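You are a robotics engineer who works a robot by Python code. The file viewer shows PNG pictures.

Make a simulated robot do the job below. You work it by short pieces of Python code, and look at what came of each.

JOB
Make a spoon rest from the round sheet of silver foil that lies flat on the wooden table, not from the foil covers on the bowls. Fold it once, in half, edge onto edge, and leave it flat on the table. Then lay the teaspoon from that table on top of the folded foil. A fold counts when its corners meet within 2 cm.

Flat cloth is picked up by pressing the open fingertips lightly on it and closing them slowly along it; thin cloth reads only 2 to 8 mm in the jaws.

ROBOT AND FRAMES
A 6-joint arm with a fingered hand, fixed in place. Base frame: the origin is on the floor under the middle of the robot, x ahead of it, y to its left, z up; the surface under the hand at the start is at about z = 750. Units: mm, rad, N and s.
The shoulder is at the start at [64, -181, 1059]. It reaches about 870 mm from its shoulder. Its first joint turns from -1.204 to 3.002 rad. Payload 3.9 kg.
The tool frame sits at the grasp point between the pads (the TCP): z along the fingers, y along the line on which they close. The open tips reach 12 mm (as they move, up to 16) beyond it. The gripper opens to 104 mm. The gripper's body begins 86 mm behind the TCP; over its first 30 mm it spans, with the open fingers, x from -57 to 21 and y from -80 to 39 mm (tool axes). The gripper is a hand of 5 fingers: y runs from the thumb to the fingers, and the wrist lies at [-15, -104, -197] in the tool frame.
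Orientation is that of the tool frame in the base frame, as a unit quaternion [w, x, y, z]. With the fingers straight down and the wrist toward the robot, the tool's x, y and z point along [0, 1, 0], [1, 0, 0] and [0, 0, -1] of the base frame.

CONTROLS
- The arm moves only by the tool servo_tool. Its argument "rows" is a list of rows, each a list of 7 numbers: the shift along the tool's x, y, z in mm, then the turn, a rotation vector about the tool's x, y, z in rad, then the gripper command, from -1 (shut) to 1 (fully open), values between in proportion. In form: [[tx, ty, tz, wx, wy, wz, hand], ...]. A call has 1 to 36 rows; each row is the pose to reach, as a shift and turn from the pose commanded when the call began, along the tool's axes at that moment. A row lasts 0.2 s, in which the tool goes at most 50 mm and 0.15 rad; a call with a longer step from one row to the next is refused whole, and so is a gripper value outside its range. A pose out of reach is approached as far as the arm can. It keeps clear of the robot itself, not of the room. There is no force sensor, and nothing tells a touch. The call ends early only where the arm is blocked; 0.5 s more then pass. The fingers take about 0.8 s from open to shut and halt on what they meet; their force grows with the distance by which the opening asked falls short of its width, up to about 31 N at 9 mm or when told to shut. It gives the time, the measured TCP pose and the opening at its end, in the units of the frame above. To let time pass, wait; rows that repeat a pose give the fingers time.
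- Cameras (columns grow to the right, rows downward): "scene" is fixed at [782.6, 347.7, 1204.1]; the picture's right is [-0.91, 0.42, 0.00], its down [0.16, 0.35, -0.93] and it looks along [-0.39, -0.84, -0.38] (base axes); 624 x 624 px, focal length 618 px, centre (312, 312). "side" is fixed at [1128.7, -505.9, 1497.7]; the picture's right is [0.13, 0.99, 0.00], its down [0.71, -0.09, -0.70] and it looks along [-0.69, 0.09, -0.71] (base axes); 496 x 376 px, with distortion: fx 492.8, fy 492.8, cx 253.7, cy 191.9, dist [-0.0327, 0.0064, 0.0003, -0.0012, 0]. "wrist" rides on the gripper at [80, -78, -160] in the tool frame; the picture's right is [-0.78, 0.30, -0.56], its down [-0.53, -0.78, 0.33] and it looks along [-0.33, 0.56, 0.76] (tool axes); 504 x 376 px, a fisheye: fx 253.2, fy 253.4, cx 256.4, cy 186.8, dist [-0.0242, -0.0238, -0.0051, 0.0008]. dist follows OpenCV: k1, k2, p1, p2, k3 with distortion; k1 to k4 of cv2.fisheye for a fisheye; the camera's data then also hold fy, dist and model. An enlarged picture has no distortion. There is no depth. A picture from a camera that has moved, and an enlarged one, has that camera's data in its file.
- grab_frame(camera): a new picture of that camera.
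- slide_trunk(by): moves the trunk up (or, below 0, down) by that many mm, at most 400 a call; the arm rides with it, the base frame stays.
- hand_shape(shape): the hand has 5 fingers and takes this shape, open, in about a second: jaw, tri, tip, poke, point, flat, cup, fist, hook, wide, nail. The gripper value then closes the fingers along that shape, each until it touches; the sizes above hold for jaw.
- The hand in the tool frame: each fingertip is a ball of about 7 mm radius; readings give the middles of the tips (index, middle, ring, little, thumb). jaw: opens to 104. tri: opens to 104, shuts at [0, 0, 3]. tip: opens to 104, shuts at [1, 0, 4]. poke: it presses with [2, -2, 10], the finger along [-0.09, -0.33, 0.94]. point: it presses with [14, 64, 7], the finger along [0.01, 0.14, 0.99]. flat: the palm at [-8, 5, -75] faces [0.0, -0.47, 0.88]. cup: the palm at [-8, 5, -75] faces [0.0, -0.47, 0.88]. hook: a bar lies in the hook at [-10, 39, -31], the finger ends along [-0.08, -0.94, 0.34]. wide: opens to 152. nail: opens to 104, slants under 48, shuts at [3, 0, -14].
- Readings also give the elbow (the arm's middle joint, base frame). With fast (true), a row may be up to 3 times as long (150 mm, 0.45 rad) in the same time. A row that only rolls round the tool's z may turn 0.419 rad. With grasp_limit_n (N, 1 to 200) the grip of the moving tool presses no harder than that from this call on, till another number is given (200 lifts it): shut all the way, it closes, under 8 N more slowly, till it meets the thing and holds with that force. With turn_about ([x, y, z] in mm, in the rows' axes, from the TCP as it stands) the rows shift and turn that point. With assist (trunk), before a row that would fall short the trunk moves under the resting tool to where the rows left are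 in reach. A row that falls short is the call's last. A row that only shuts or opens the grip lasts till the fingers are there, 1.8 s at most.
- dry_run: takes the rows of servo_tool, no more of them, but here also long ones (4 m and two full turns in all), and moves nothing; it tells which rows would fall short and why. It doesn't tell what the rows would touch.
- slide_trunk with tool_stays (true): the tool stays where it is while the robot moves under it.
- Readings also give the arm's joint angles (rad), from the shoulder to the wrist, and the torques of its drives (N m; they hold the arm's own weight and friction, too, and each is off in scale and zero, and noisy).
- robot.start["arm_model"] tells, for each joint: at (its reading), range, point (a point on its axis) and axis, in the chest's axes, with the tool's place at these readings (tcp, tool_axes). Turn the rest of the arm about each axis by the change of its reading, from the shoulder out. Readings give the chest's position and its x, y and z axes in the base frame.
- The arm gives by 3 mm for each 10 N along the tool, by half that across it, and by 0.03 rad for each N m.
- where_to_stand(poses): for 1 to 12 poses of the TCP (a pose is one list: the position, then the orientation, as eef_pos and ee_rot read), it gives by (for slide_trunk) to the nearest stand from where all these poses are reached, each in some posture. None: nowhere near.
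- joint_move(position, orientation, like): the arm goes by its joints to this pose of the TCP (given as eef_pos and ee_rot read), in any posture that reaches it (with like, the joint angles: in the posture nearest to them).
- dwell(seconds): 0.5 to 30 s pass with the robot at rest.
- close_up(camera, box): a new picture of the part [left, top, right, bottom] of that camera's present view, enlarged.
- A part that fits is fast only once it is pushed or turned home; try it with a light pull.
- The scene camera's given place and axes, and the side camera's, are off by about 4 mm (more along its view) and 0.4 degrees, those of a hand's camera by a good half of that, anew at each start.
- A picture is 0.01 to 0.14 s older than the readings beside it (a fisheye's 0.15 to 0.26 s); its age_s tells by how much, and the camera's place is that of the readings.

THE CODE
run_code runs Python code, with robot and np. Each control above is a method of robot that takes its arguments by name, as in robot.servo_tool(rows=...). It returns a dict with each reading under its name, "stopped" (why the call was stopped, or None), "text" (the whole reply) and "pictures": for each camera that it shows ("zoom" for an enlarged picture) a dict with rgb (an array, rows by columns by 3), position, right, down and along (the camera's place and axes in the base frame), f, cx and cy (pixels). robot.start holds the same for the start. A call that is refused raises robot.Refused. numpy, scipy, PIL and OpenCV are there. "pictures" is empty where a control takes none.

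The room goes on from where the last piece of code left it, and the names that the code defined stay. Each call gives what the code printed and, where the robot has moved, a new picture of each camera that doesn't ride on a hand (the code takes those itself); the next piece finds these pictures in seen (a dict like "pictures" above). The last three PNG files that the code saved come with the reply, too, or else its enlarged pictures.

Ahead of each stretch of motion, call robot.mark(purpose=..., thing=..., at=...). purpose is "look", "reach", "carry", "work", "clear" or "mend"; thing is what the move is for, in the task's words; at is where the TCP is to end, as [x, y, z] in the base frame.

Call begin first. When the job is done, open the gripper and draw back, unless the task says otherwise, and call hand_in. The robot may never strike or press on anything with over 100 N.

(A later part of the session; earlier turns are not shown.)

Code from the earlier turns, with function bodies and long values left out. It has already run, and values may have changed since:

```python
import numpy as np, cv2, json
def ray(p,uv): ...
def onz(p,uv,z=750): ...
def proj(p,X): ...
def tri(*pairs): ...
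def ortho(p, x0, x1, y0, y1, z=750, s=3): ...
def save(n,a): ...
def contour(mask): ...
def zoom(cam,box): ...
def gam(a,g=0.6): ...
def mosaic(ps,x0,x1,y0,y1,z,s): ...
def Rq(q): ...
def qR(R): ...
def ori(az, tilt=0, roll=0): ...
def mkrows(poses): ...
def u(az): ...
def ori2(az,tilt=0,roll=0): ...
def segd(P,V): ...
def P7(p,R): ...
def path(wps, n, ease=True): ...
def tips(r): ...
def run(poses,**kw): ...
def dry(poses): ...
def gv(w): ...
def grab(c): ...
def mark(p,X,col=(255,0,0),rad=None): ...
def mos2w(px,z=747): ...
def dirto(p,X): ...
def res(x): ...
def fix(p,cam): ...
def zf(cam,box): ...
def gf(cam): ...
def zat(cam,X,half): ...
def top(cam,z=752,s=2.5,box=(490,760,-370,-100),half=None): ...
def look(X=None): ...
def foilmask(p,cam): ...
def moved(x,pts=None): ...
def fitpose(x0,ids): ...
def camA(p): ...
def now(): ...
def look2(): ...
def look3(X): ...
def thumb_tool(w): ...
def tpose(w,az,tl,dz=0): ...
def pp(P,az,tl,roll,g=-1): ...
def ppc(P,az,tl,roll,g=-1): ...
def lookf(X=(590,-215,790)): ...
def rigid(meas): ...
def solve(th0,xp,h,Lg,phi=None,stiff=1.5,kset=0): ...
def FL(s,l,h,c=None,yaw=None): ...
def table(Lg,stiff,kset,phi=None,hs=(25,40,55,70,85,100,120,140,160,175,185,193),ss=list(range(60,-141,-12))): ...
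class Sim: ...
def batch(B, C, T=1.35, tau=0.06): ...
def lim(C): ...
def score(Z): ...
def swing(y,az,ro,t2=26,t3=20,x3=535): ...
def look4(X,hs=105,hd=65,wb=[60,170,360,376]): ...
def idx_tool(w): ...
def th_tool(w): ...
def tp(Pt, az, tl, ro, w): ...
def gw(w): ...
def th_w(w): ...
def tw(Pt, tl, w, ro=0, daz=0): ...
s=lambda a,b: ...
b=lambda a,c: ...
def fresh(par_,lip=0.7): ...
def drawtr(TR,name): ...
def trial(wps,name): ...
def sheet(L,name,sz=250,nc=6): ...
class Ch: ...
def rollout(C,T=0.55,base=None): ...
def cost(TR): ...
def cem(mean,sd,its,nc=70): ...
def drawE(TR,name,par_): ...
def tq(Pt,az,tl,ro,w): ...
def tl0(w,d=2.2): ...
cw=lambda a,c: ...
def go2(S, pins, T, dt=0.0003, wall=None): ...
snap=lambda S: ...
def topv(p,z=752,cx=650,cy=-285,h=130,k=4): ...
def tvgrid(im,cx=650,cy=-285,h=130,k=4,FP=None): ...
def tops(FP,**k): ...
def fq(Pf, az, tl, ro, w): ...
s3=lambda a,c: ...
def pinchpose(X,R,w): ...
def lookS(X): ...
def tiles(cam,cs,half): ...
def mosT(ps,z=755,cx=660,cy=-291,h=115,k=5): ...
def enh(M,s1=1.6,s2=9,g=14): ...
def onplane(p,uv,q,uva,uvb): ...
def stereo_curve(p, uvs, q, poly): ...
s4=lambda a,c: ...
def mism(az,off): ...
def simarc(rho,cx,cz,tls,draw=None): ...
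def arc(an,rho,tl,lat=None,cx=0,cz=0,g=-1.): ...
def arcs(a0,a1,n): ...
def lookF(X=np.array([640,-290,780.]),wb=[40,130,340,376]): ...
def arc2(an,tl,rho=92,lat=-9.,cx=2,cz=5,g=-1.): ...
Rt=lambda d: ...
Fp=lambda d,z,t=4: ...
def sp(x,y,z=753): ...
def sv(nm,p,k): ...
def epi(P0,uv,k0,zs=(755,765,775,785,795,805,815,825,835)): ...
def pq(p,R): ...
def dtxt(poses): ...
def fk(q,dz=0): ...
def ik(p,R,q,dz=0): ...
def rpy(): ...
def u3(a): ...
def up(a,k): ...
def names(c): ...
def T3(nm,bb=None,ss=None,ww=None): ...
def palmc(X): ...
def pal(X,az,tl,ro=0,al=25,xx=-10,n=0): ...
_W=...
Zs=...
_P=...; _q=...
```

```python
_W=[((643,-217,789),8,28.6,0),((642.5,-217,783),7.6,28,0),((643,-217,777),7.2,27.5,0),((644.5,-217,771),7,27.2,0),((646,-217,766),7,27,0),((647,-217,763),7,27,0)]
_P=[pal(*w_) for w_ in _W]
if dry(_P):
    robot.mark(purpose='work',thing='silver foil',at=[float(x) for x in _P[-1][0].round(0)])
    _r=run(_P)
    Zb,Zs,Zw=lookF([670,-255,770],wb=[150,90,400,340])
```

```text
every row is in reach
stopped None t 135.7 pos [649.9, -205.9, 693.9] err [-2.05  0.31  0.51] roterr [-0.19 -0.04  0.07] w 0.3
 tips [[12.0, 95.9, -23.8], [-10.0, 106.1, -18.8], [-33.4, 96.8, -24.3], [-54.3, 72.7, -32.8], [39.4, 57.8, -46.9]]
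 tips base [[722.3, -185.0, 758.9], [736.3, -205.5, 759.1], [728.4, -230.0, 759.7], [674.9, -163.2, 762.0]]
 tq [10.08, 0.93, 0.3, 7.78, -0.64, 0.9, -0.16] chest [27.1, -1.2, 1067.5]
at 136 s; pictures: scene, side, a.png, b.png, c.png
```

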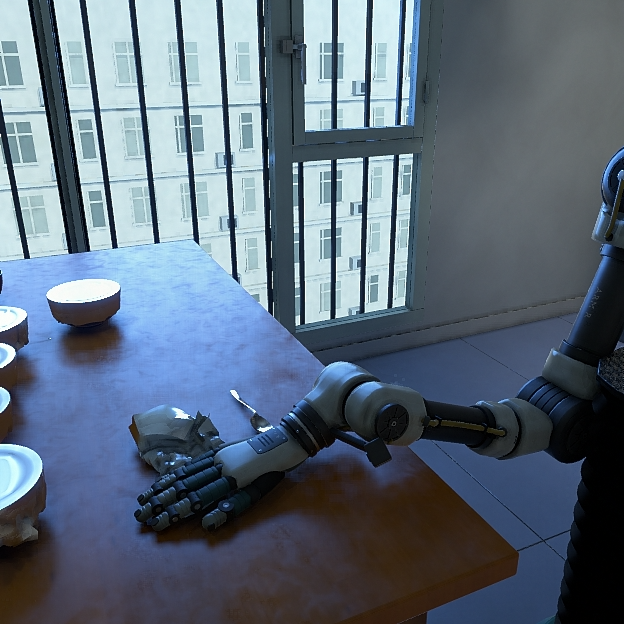

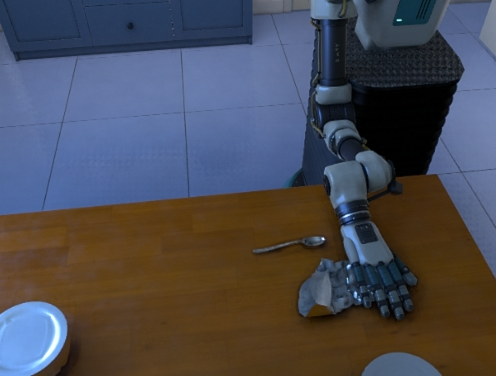

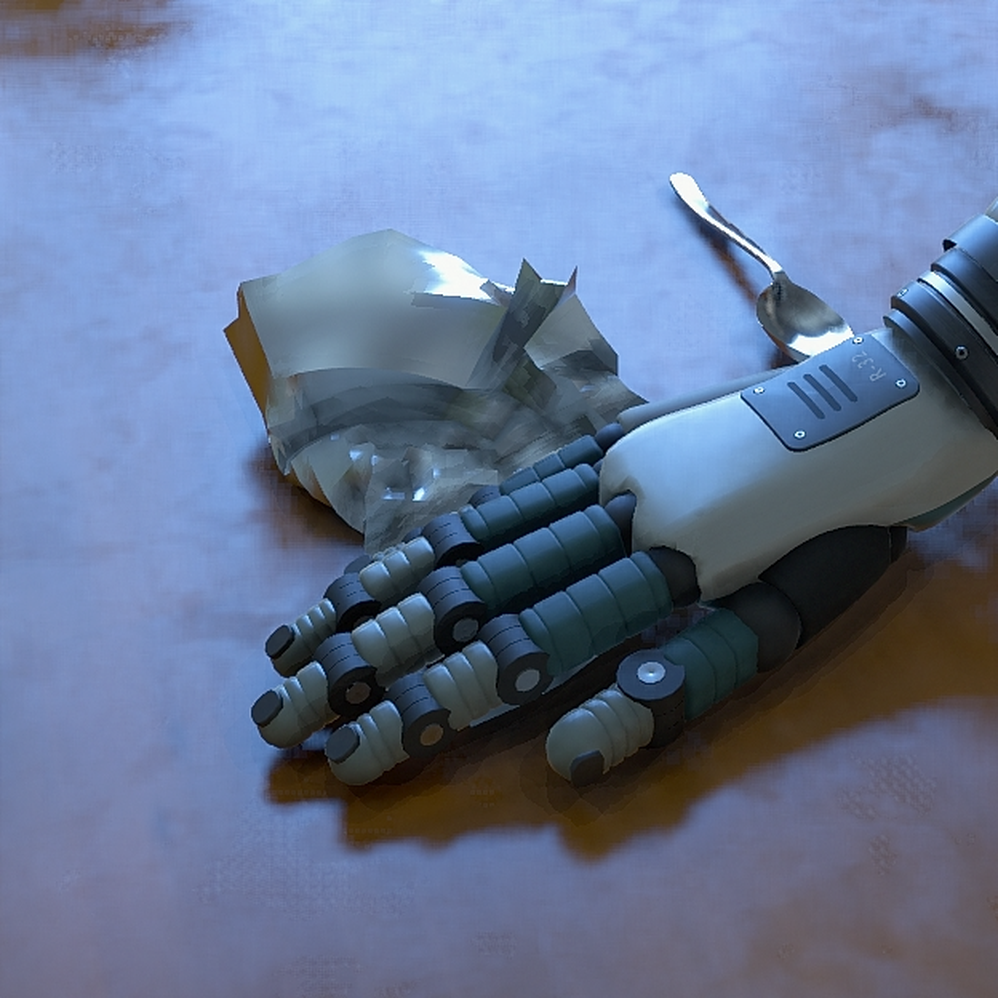

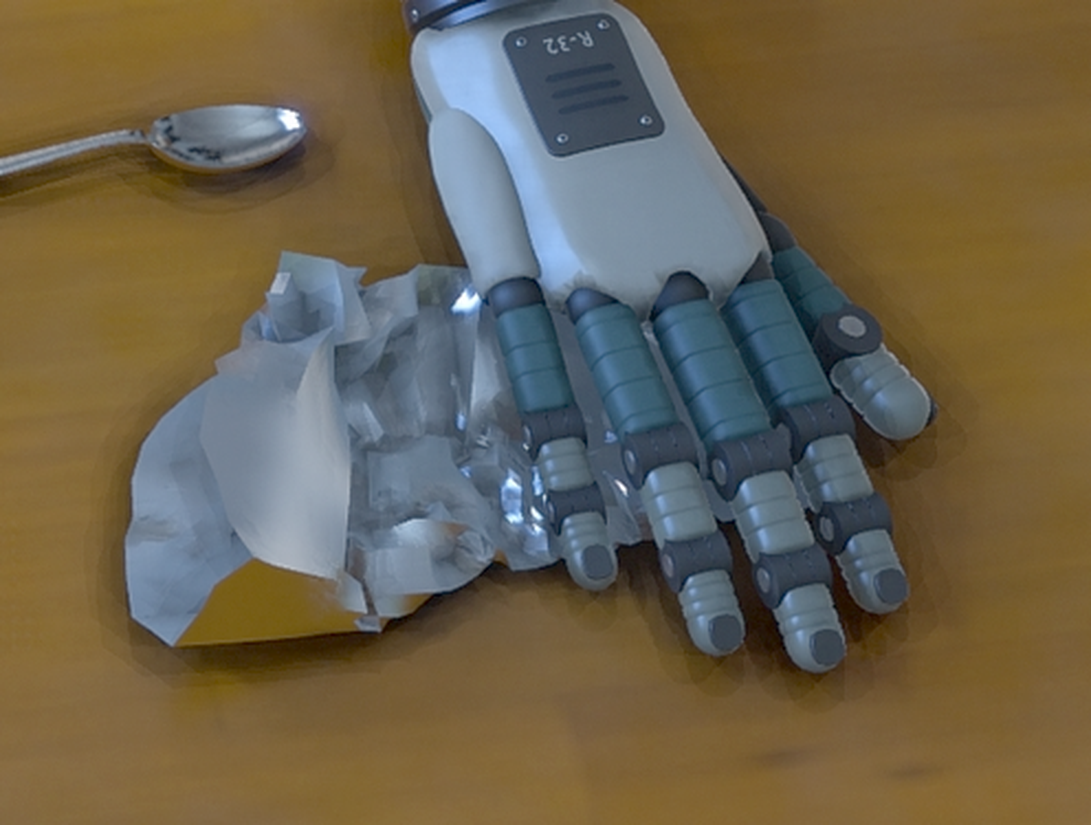

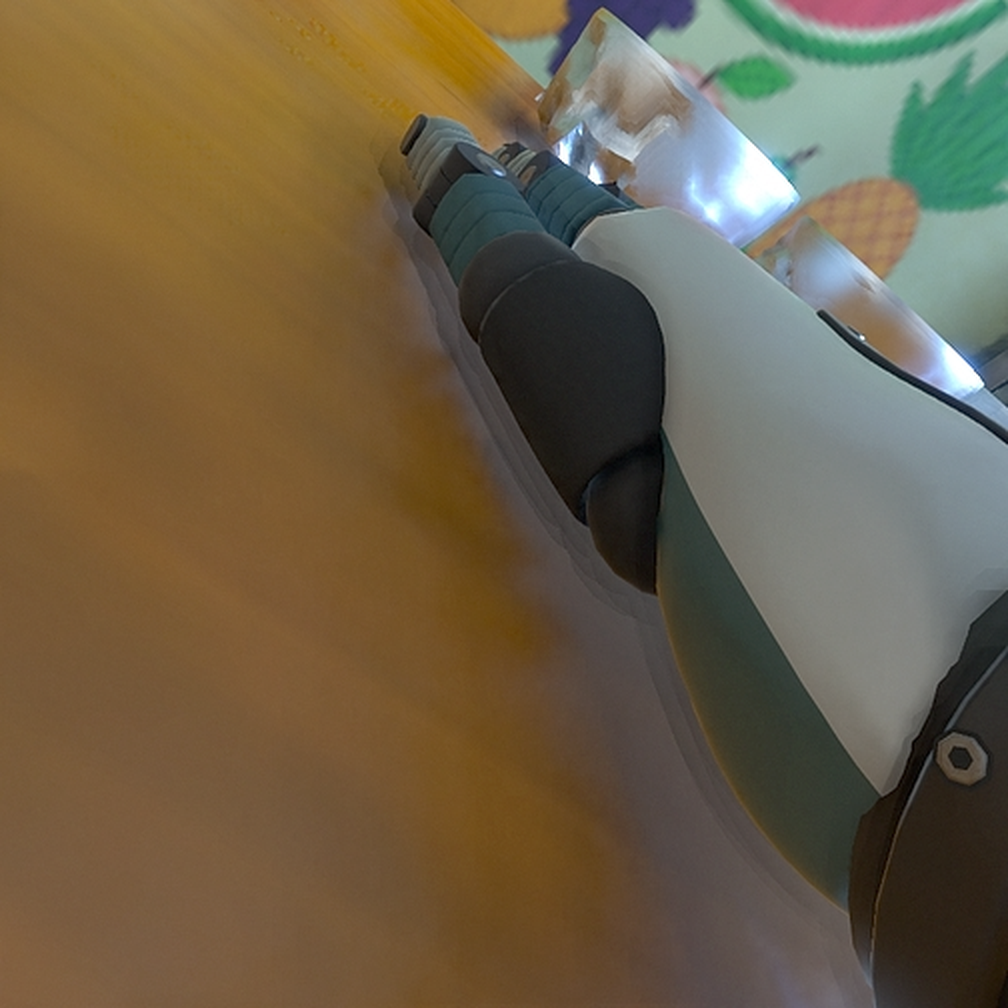

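```python
_X=np.array([675,-315,775.])
Zb=zat('scene',_X,55); Zs=zat('side',_X,70)
save('a.png',up(gam(Zb['rgb'],0.8),1.6));save('b.png',up(gam(Zs['rgb']),2.2))
```

```text
at 136 s; pictures: a.png, b.png
```

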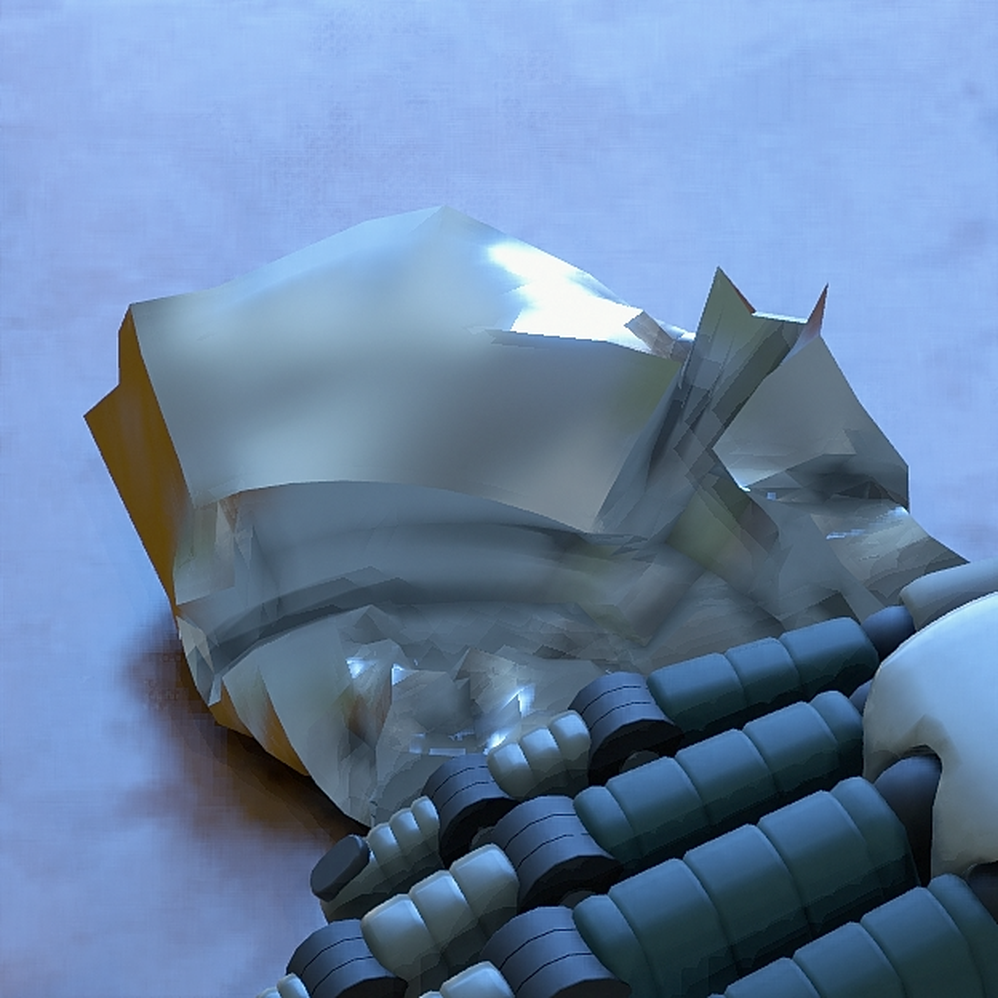

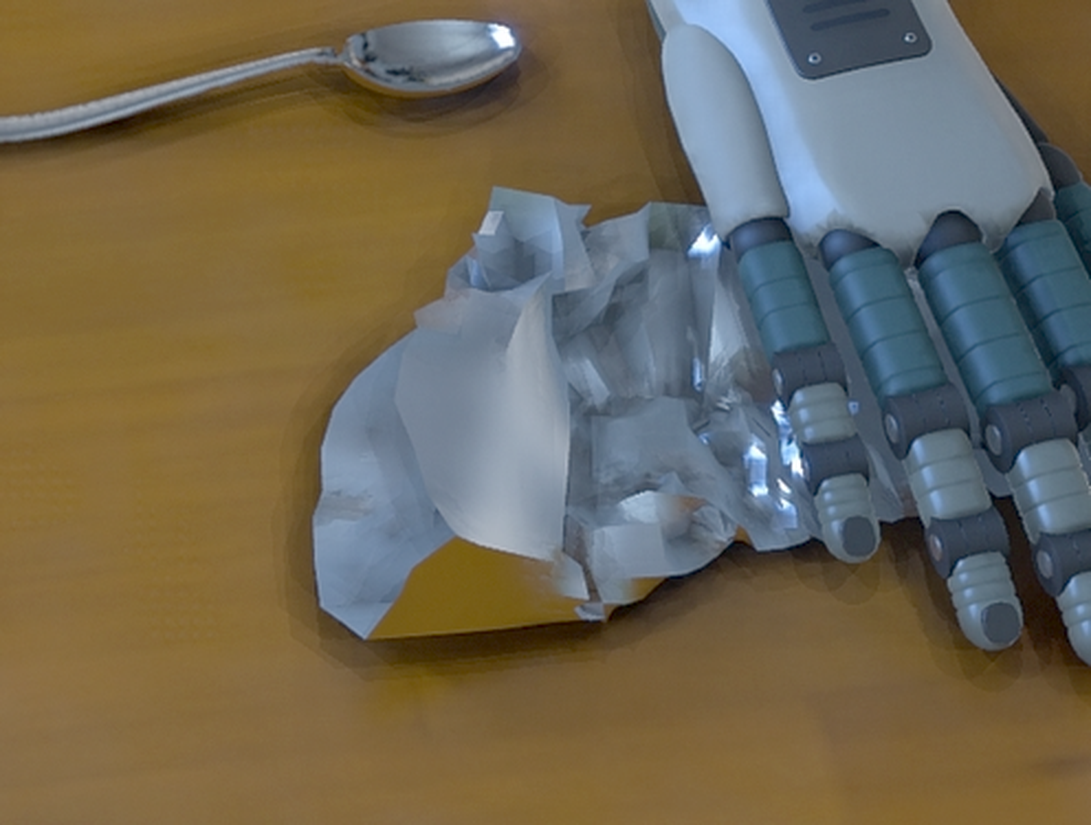

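```python
T3('right end',(84,416),(365,638))
T3('r1',(119,385),(412,568))
T3('kink',(132,304),(457,537))
T3('r2',(215,290),(437,507))
T3('r3',(370,222),(412,445))
T3('r4',(442,206),(395,397))
T3('r5',(570,265),(402,340))
T3('r6',(645,312),(415,313))
T3('hem a',(720,266),(472,235))
T3('hem b',(827,284),(495,187))
T3('hem c',(752,312),(492,215))
T3('rim',(908,466),(590,205))
T3('rim2',(968,561),(650,201))
T3('ridge base',(193,503),(553,560))
T3('valley',(598,530),(552,295))
T3('cr',(205,703),(605,620))
T3('cr',(370,828),(757,550))
for ss in [(322,607),(313,515),(322,450),(340,400),(375,360),(402,340)]: print(ss,np.ravel(onz(Zs,s(*ss),757)).round(0))
for ss in [(605,620),(690,570),(740,540),(757,550),(810,540),(890,522),(1000,497)]: print('crease',ss,np.ravel(onz(Zs,s(*ss),755)).round(0))
```

```text
right end [ 724. -366.  772.] [0.1 0.1]
r1 [ 718. -355.  784.] [2.3 2.3]
kink [ 717. -347.  799.] [0.3 0.3]
r2 [ 707. -349.  797.] [1.5 1.5]
r3 [ 688. -352.  798.] [5.3 5.3]
r4 [ 677. -353.  798.] [4.2 4.2]
r5 [ 659. -346.  790.] [2.1 2.1]
r6 [ 649. -340.  784.] [1.1 1.1]
hem a [ 641. -326.  797.] [0.3 0.3]
hem b [ 628. -318.  796.] [0. 0.]
hem c [ 636. -320.  794.] [1.9 1.9]
rim [ 624. -293.  780.] [0. 0.]
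rim2 [ 621. -277.  774.] [0.3 0.3]
ridge base [ 715. -324.  781.] [0.1 0.1]
valley [ 657. -307.  778.] [9. 9.]
cr [ 718. -311.  758.] [0.1 0.1]
cr [ 705. -273.  758.] [0.9 0.9]
(322, 607) [ 706. -371.  757.]
(313, 515) [ 683. -368.  757.]
(322, 450) [ 667. -363.  757.]
(340, 400) [ 654. -356.  757.]
(375, 360) [ 645. -346.  757.]
(402, 340) [ 640. -339.  757.]
crease (605, 620) [ 716. -310.  755.]
crease (690, 570) [ 707. -288.  755.]
crease (740, 540) [ 701. -275.  755.]
crease (757, 550) [ 704. -272.  755.]
crease (810, 540) [ 703. -259.  755.]
crease (890, 522) [ 701. -240.  755.]
crease (1000, 497) [ 698. -214.  755.]
at 136 s; pictures: none, as the robot has not moved
```

```python
_W=[((650,-217,760.3),7,27.8,0),((650,-217,760.3),7,27.8,0),((650,-217,765),7,27.4,0),((651,-217,774),7,27,0),((653,-217,787),7.5,26.5,0),((656,-219,801),8.5,26,0),((660,-226,814),10.5,25.5,0),((664,-237,822),12.5,25,0),((666,-245,825),14,25,0)]
_P=[pal(*w_) for w_ in _W]
_W2=[((672,-290,826),20,25,0),((676,-335,818),25,25,0),((670,-342,805),25,25,0),((655,-352,785),25,24,0),((650,-355,767),25,24,0)]
print(dtxt(_P+[pal(*w_) for w_ in _W2]))
if dry(_P):
    robot.mark(purpose='work',thing='silver foil',at=[float(x) for x in _P[-1][0].round(0)])
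    _r=run(_P)
    Zb,Zs,Zw=lookF([670,-270,770],wb=[130,130,370,370])
```

```text
every row is in reach
fingertips at the last pose, as now bent (base frame): [[712.0, -301.0, 759.0], [731.0, -316.0, 759.0], [732.0, -341.0, 760.0], [719.0, -371.0, 765.0], [659.0, -294.0, 765.0]]
every row is in reach
stopped None t 138.3 pos [664.4, -232.1, 754.0] err [-2.92  2.36 -1.27] roterr [-0.03  0.22 -0.01] w 0.3
 tips [[12.0, 95.9, -23.8], [-10.0, 106.1, -18.8], [-33.4, 96.8, -24.3], [-54.7, 74.8, -36.2], [43.2, 56.6, -47.7]]
 tips base [[736.0, -202.0, 816.2], [752.4, -220.5, 815.9], [747.7, -245.8, 816.9], [684.1, -182.9, 821.3]]
 tq [12.67, 3.63, 0.23, 7.6, -0.5, 1.14, -0.19] chest [28.1, -1.7, 1066.8]
at 138 s; pictures: scene, side, a.png, b.png, c.png
```

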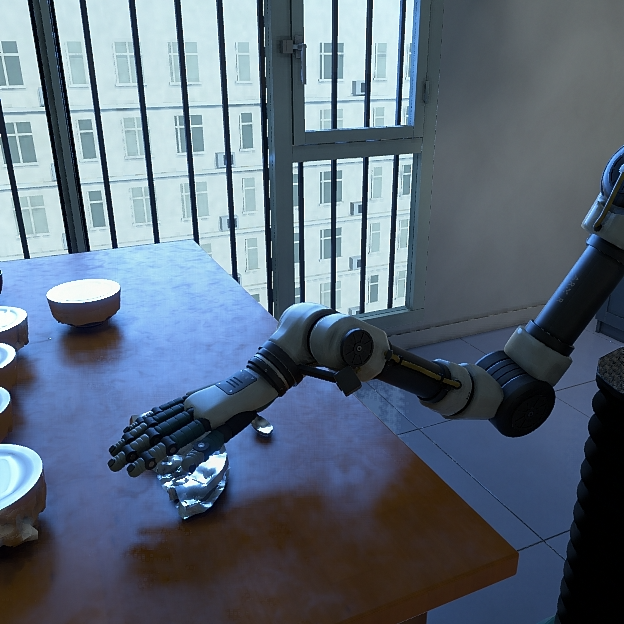

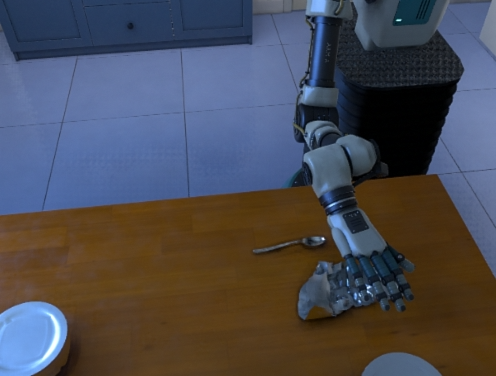

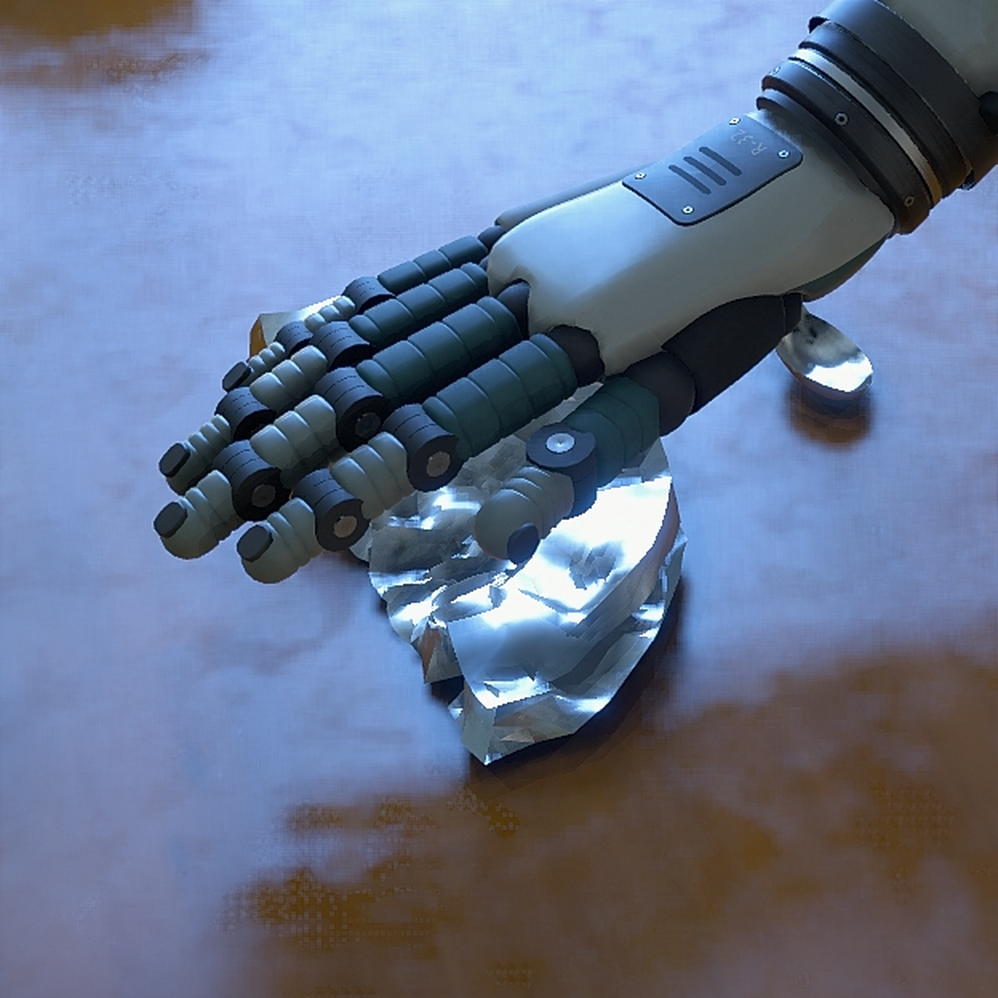

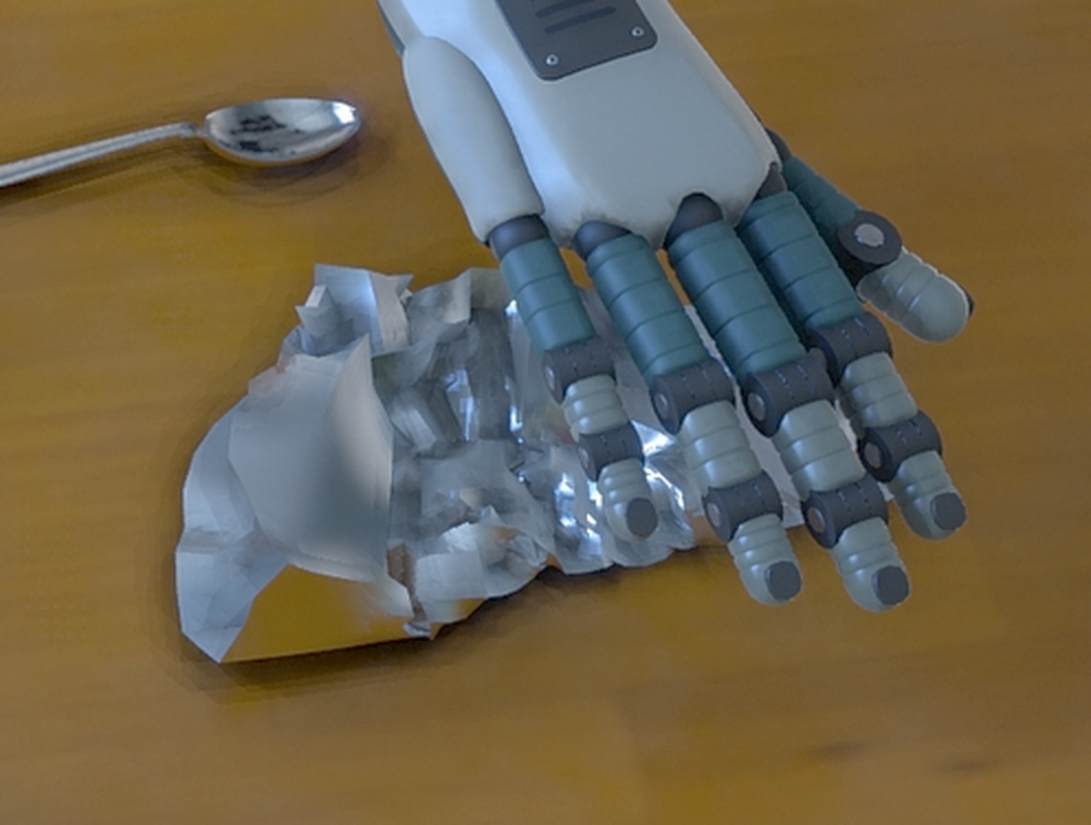

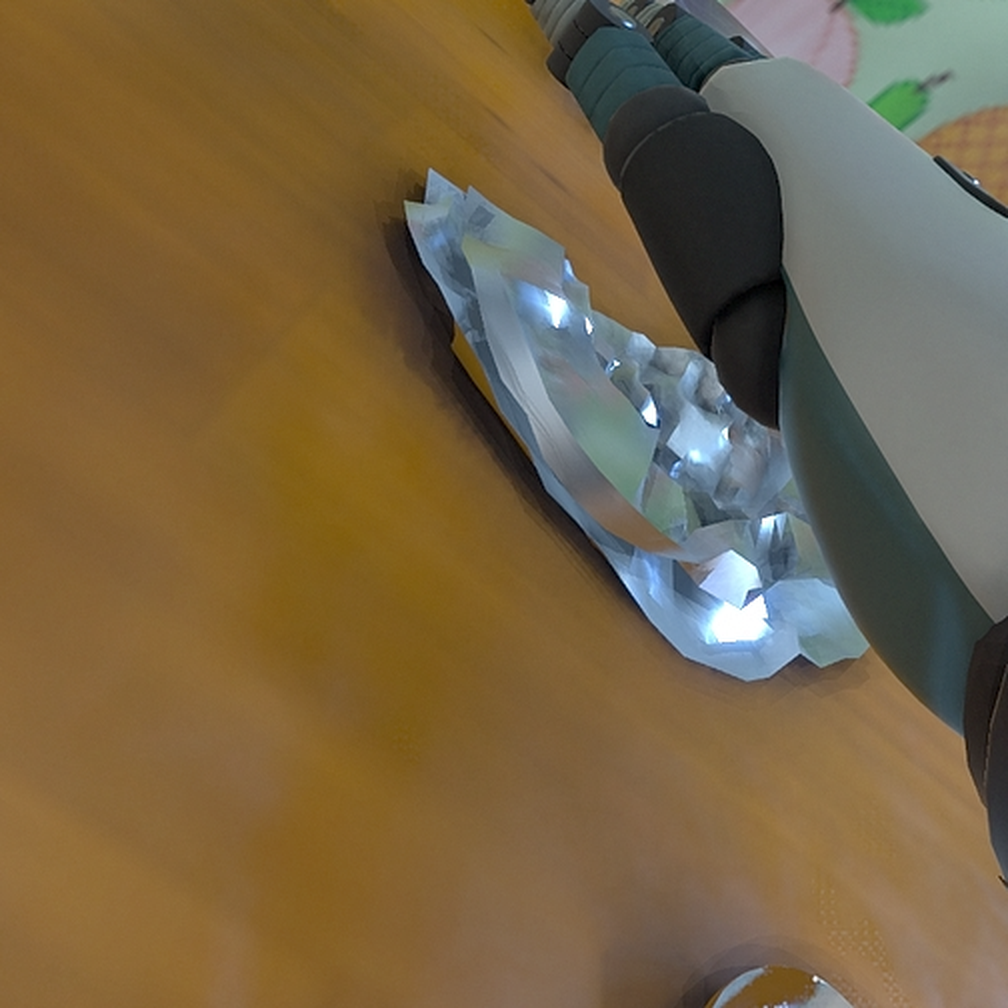

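```python
T3('kink',(261,313),(292,565))
T3('left end',(486,765),None,(430,168))
T3('left a',(495,708),None,(468,188))
T3('left peak',(447,622),None,(566,246))
T3('left low',(575,732),None,(405,201))
T3('left rim',(568,635),None,(465,240))
T3('left rim low',(686,540),None,(545,485))
for ss,z_ in [((220,661),768),((228,455),795),((250,380),782),((316,265),792),((413,276),778),((470,268),772)]: print(ss,np.ravel(onz(Zs,s(*ss),z_)).round(0))
for ss in [(182,630),(175,560),(185,490),(200,440),(250,390)]: print('low',ss,np.ravel(onz(Zs,s(*ss),756)).round(0))
```

```text
kink [ 719. -351.  797.] [0.6 0.6]
left end [ 697. -185.  756.] [0.8 0.8]
left a [ 691. -197.  763.] [0.8 0.8]
left peak [ 695. -229.  767.] [0.7 0.7]
left low [ 674. -187.  757.] [0.8 0.8]
left rim [ 668. -206.  767.] [2.5 2.5]
left rim low [ 626. -249.  758.] [0.8 0.8]
(220, 661) [ 727. -367.  768.]
(228, 455) [ 686. -359.  795.]
(250, 380) [ 657. -346.  782.]
(316, 265) [ 631. -324.  792.]
(413, 276) [ 628. -296.  778.]
(470, 268) [ 623. -278.  772.]
low (182, 630) [ 710. -373.  756.]
low (175, 560) [ 690. -371.  756.]
low (185, 490) [ 671. -364.  756.]
low (200, 440) [ 656. -357.  756.]
low (250, 390) [ 643. -341.  756.]
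at 138 s; pictures: none, as the robot has not moved
```

```python
_W=[((669,-256,826),15.5,25,0),((674,-275,827),17.5,25,0),((680,-298,826),19.5,25,0),((685,-320,823),21,25,0),((688,-335,817),22,25,0),((686,-342,809),22,25,0),((680,-346,802),22,25,0),((674,-350,795),22,25,0),((669,-353,787),22,25,0),((665,-355,779),22,25,0),((663,-356,772),22,25,0),((662,-356,767),22,25,0),((662,-356,764.5),22,25,0)]
_P=[pal(*w_) for w_ in _W]
if dry(_P):
    robot.mark(purpose='work',thing='silver foil',at=[float(x) for x in _P[-1][0].round(0)])
    _r=run(_P)
    Zb,Zs,Zw=lookF([660,-285,770],wb=[130,60,400,330])
```

```text
every row is in reach
stopped None t 141.2 pos [660.3, -344.8, 694.9] err [-1.6   0.8   0.13] roterr [ 0.07  0.25 -0.08] w 0.3
 tips [[12.2, 96.0, -24.8], [-10.0, 106.1, -18.8], [-33.4, 96.8, -24.3], [-54.7, 74.8, -36.2], [39.8, 55.5, -46.8]]
 tips base [[726.7, -304.8, 757.9], [745.9, -320.9, 756.6], [744.8, -346.7, 757.6], [673.7, -296.6, 760.9]]
 tq [11.78, 8.63, 0.25, 6.81, -0.27, 0.92, -0.22] chest [28.3, -3.6, 1067.6]
at 141 s; pictures: scene, side, a.png, b.png, c.png
```

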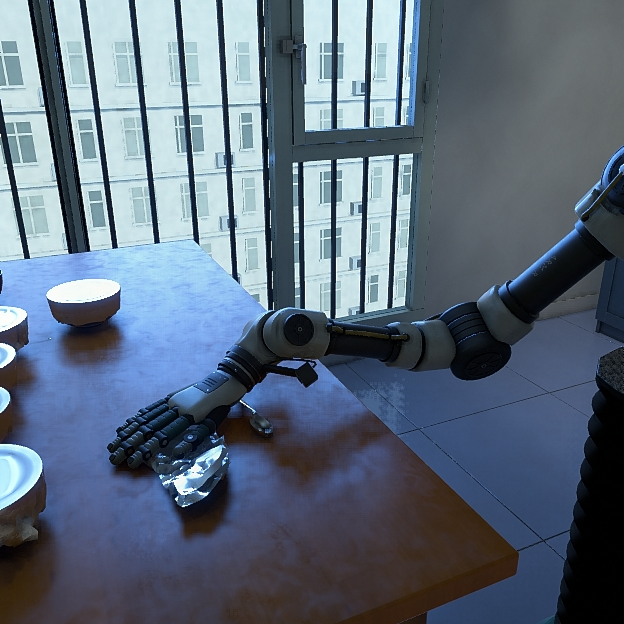

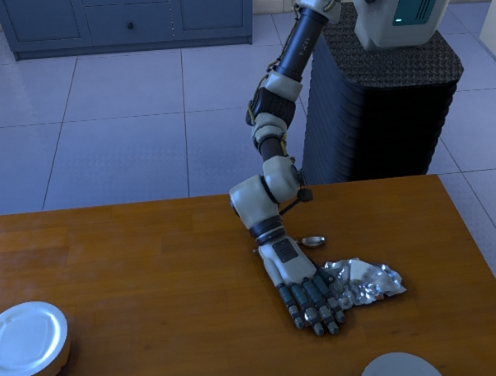

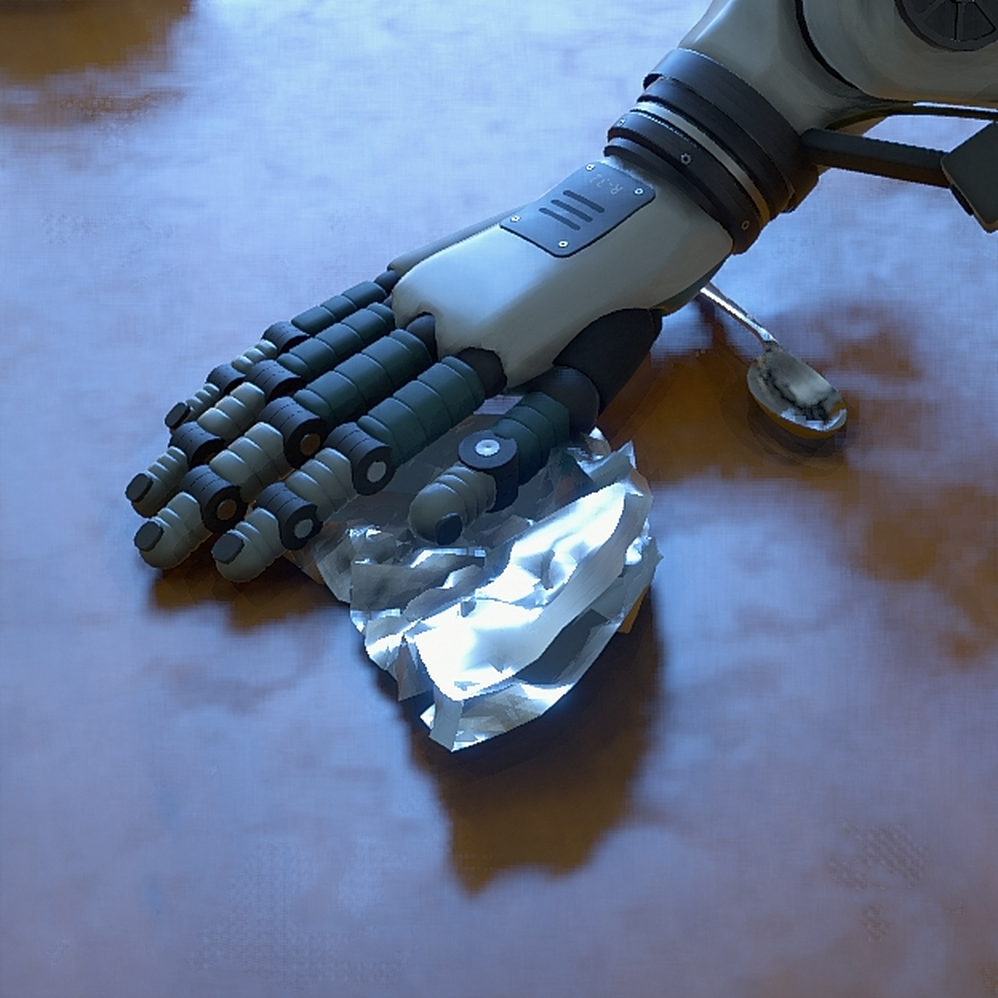

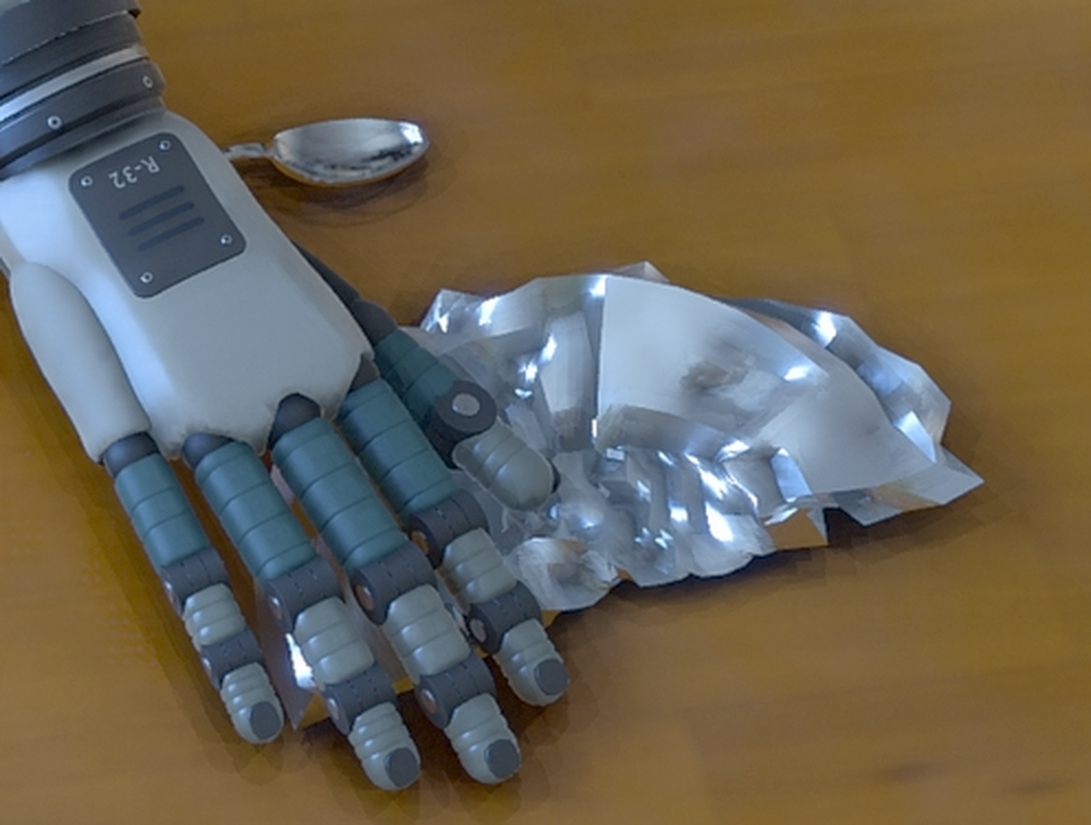

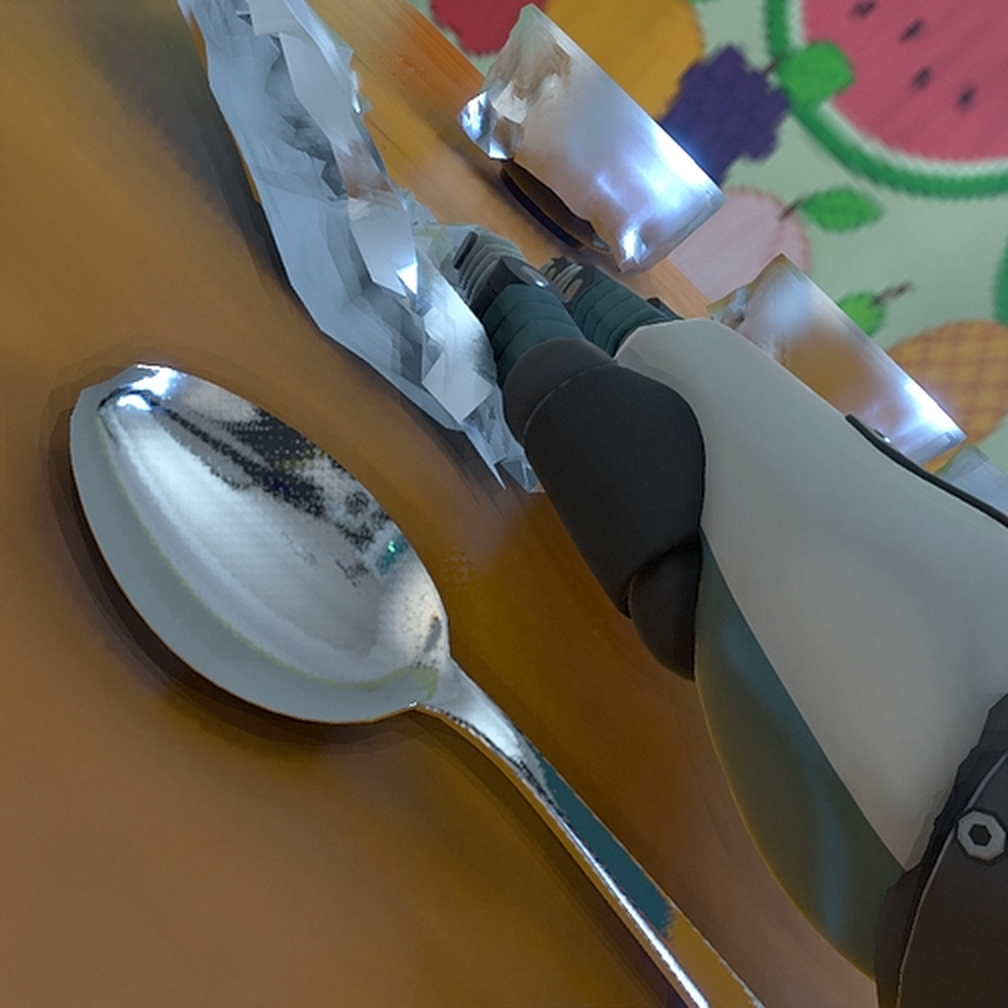

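```python
_W=[((662,-356,762.5),22,26.3,0),((662,-356,761),22,27.2,0),((662,-356,761),22,27.2,0),((662,-356,766),22,26.5,0),((662,-356,776),22,25.5,0),((662,-355,792),22,24,0),((661,-352,813),21.5,21,0),((659,-346,837),21,17,0),((656,-338,858),20,13,0),((653,-330,873),19,9.5,0),((651,-324,882),18,7,0),((650,-321,885),18,6,0)]
_P=[pal(*w_) for w_ in _W]
print(_P[-1][0])
if dry(_P):
    robot.mark(purpose='work',thing='silver foil',at=[float(x) for x in _P[-1][0].round(0)])
    _r=run(_P)
    Zb,Zs,Zw=lookF([665,-285,765],wb=[130,130,370,370])
```

```text
[ 629.21 -317.46  818.29]
every row is in reach
stopped None t 144.3 pos [627.4, -316.1, 819.4] err [-1.81  1.36  1.11] roterr [-0.05 -0.13 -0.1 ] w 0.3
 tips [[11.8, 95.8, -24.3], [-10.0, 106.1, -18.8], [-33.4, 96.8, -24.3], [-54.7, 74.8, -36.2], [39.8, 55.5, -46.8]]
 tips base [[711.8, -276.0, 853.6], [728.9, -293.4, 849.3], [726.8, -318.7, 853.9], [662.8, -262.5, 871.7]]
 tq [13.96, 6.0, 0.36, 6.29, -0.54, 0.81, -0.18] chest [28.7, -3.3, 1067.6]
at 144 s; pictures: scene, side, a.png, b.png, c.png
```

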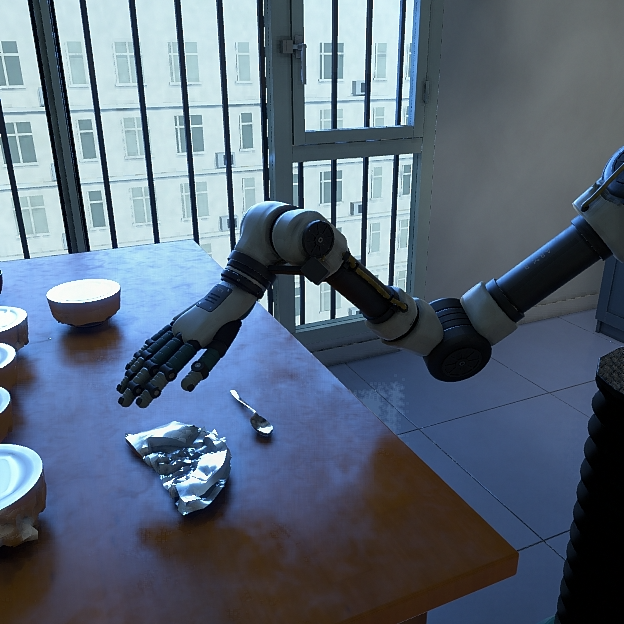

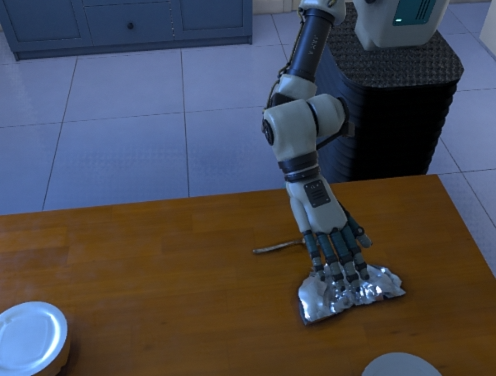

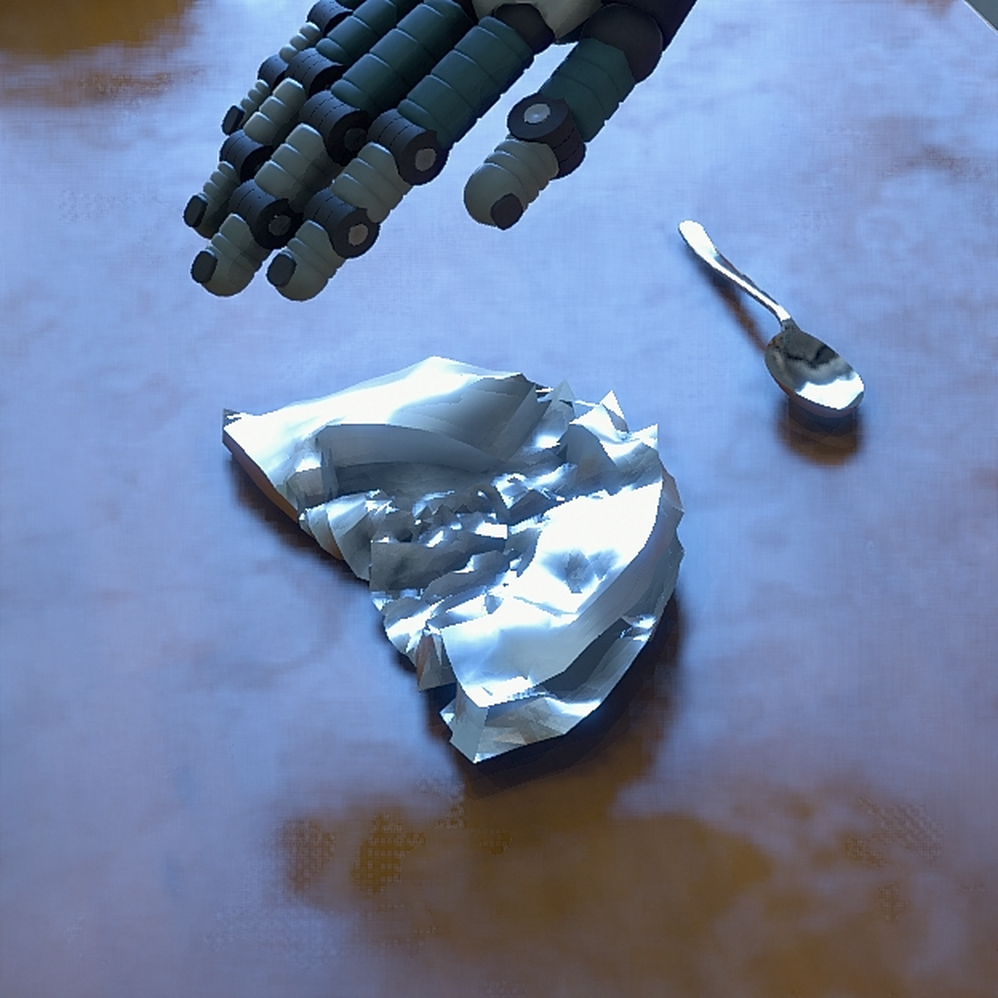

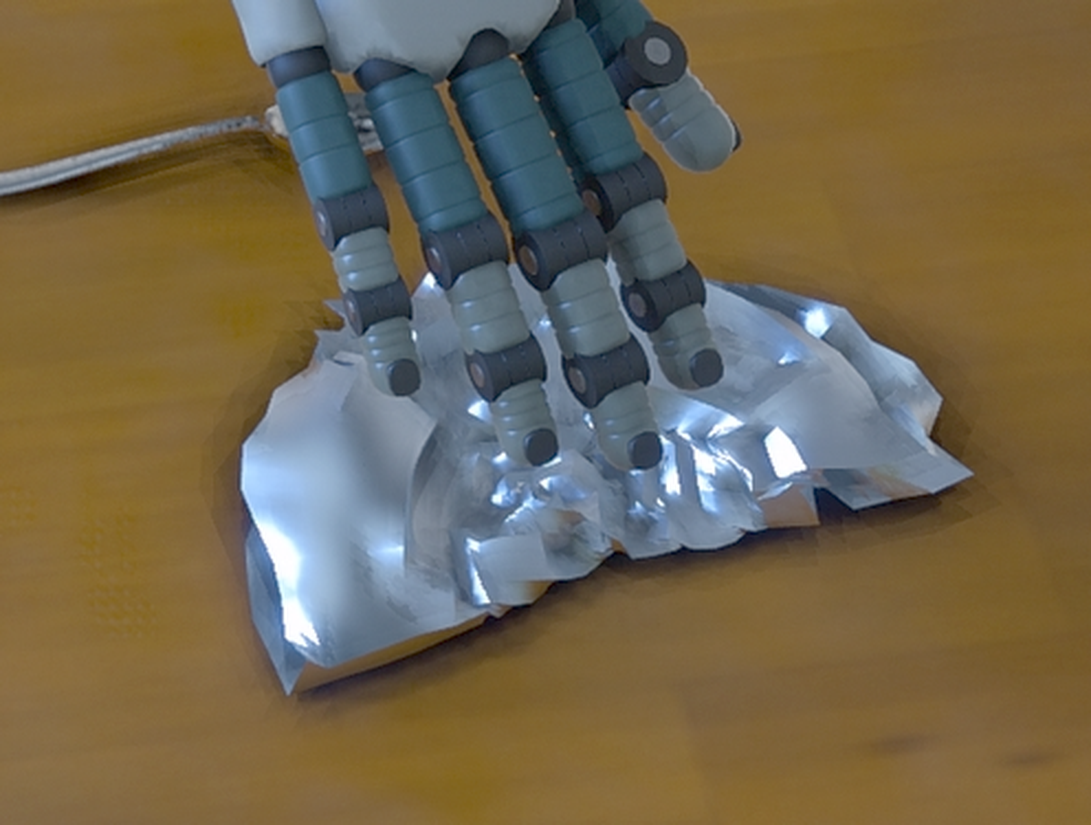

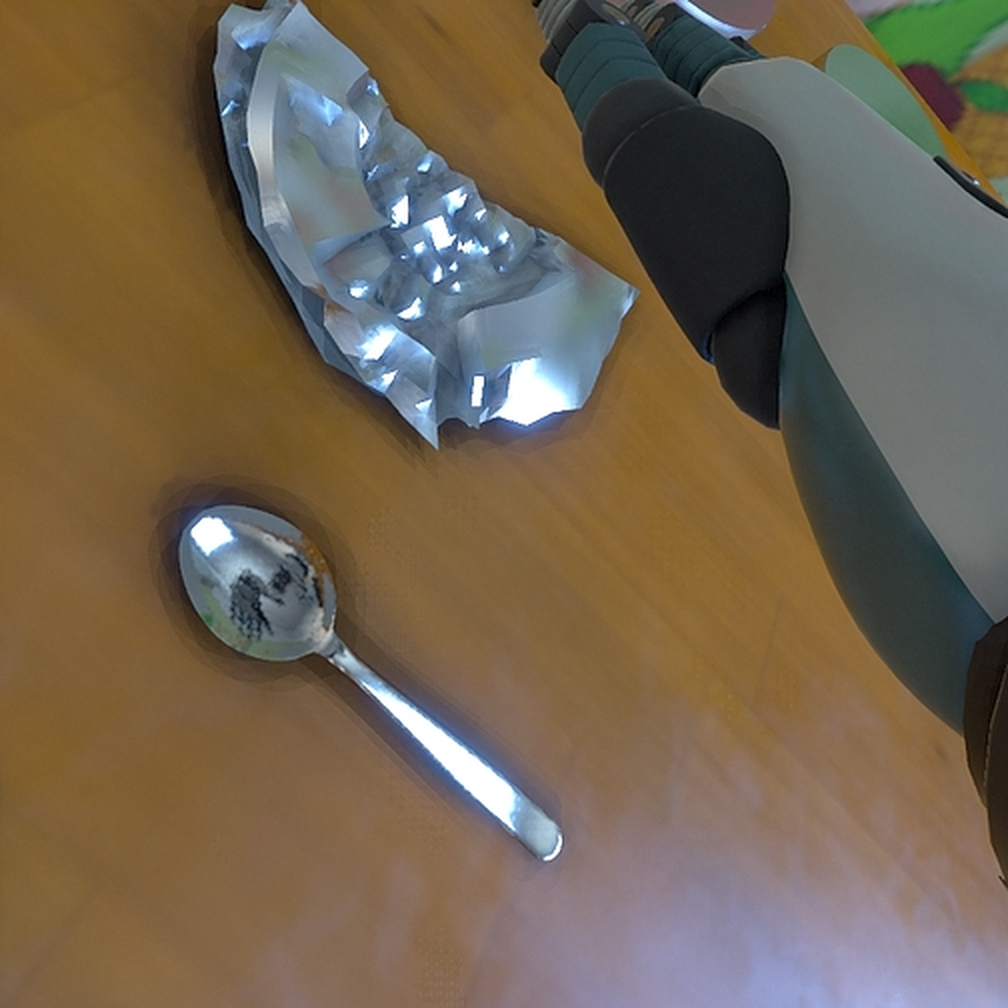

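```python
Zw=zf('wrist',[150,95,310,255])
Zb=zat('scene',np.array([675,-270,760.]),62); Zs=zat('side',np.array([675,-272,760.]),100)
save('a.png',up(gam(Zb['rgb'],0.9),1.6));save('b.png',up(gam(Zs['rgb']),2.2));save('c.png',up(gam(Zw['rgb'],0.8),2))
```

```text
at 144 s; pictures: a.png, b.png, c.png
```

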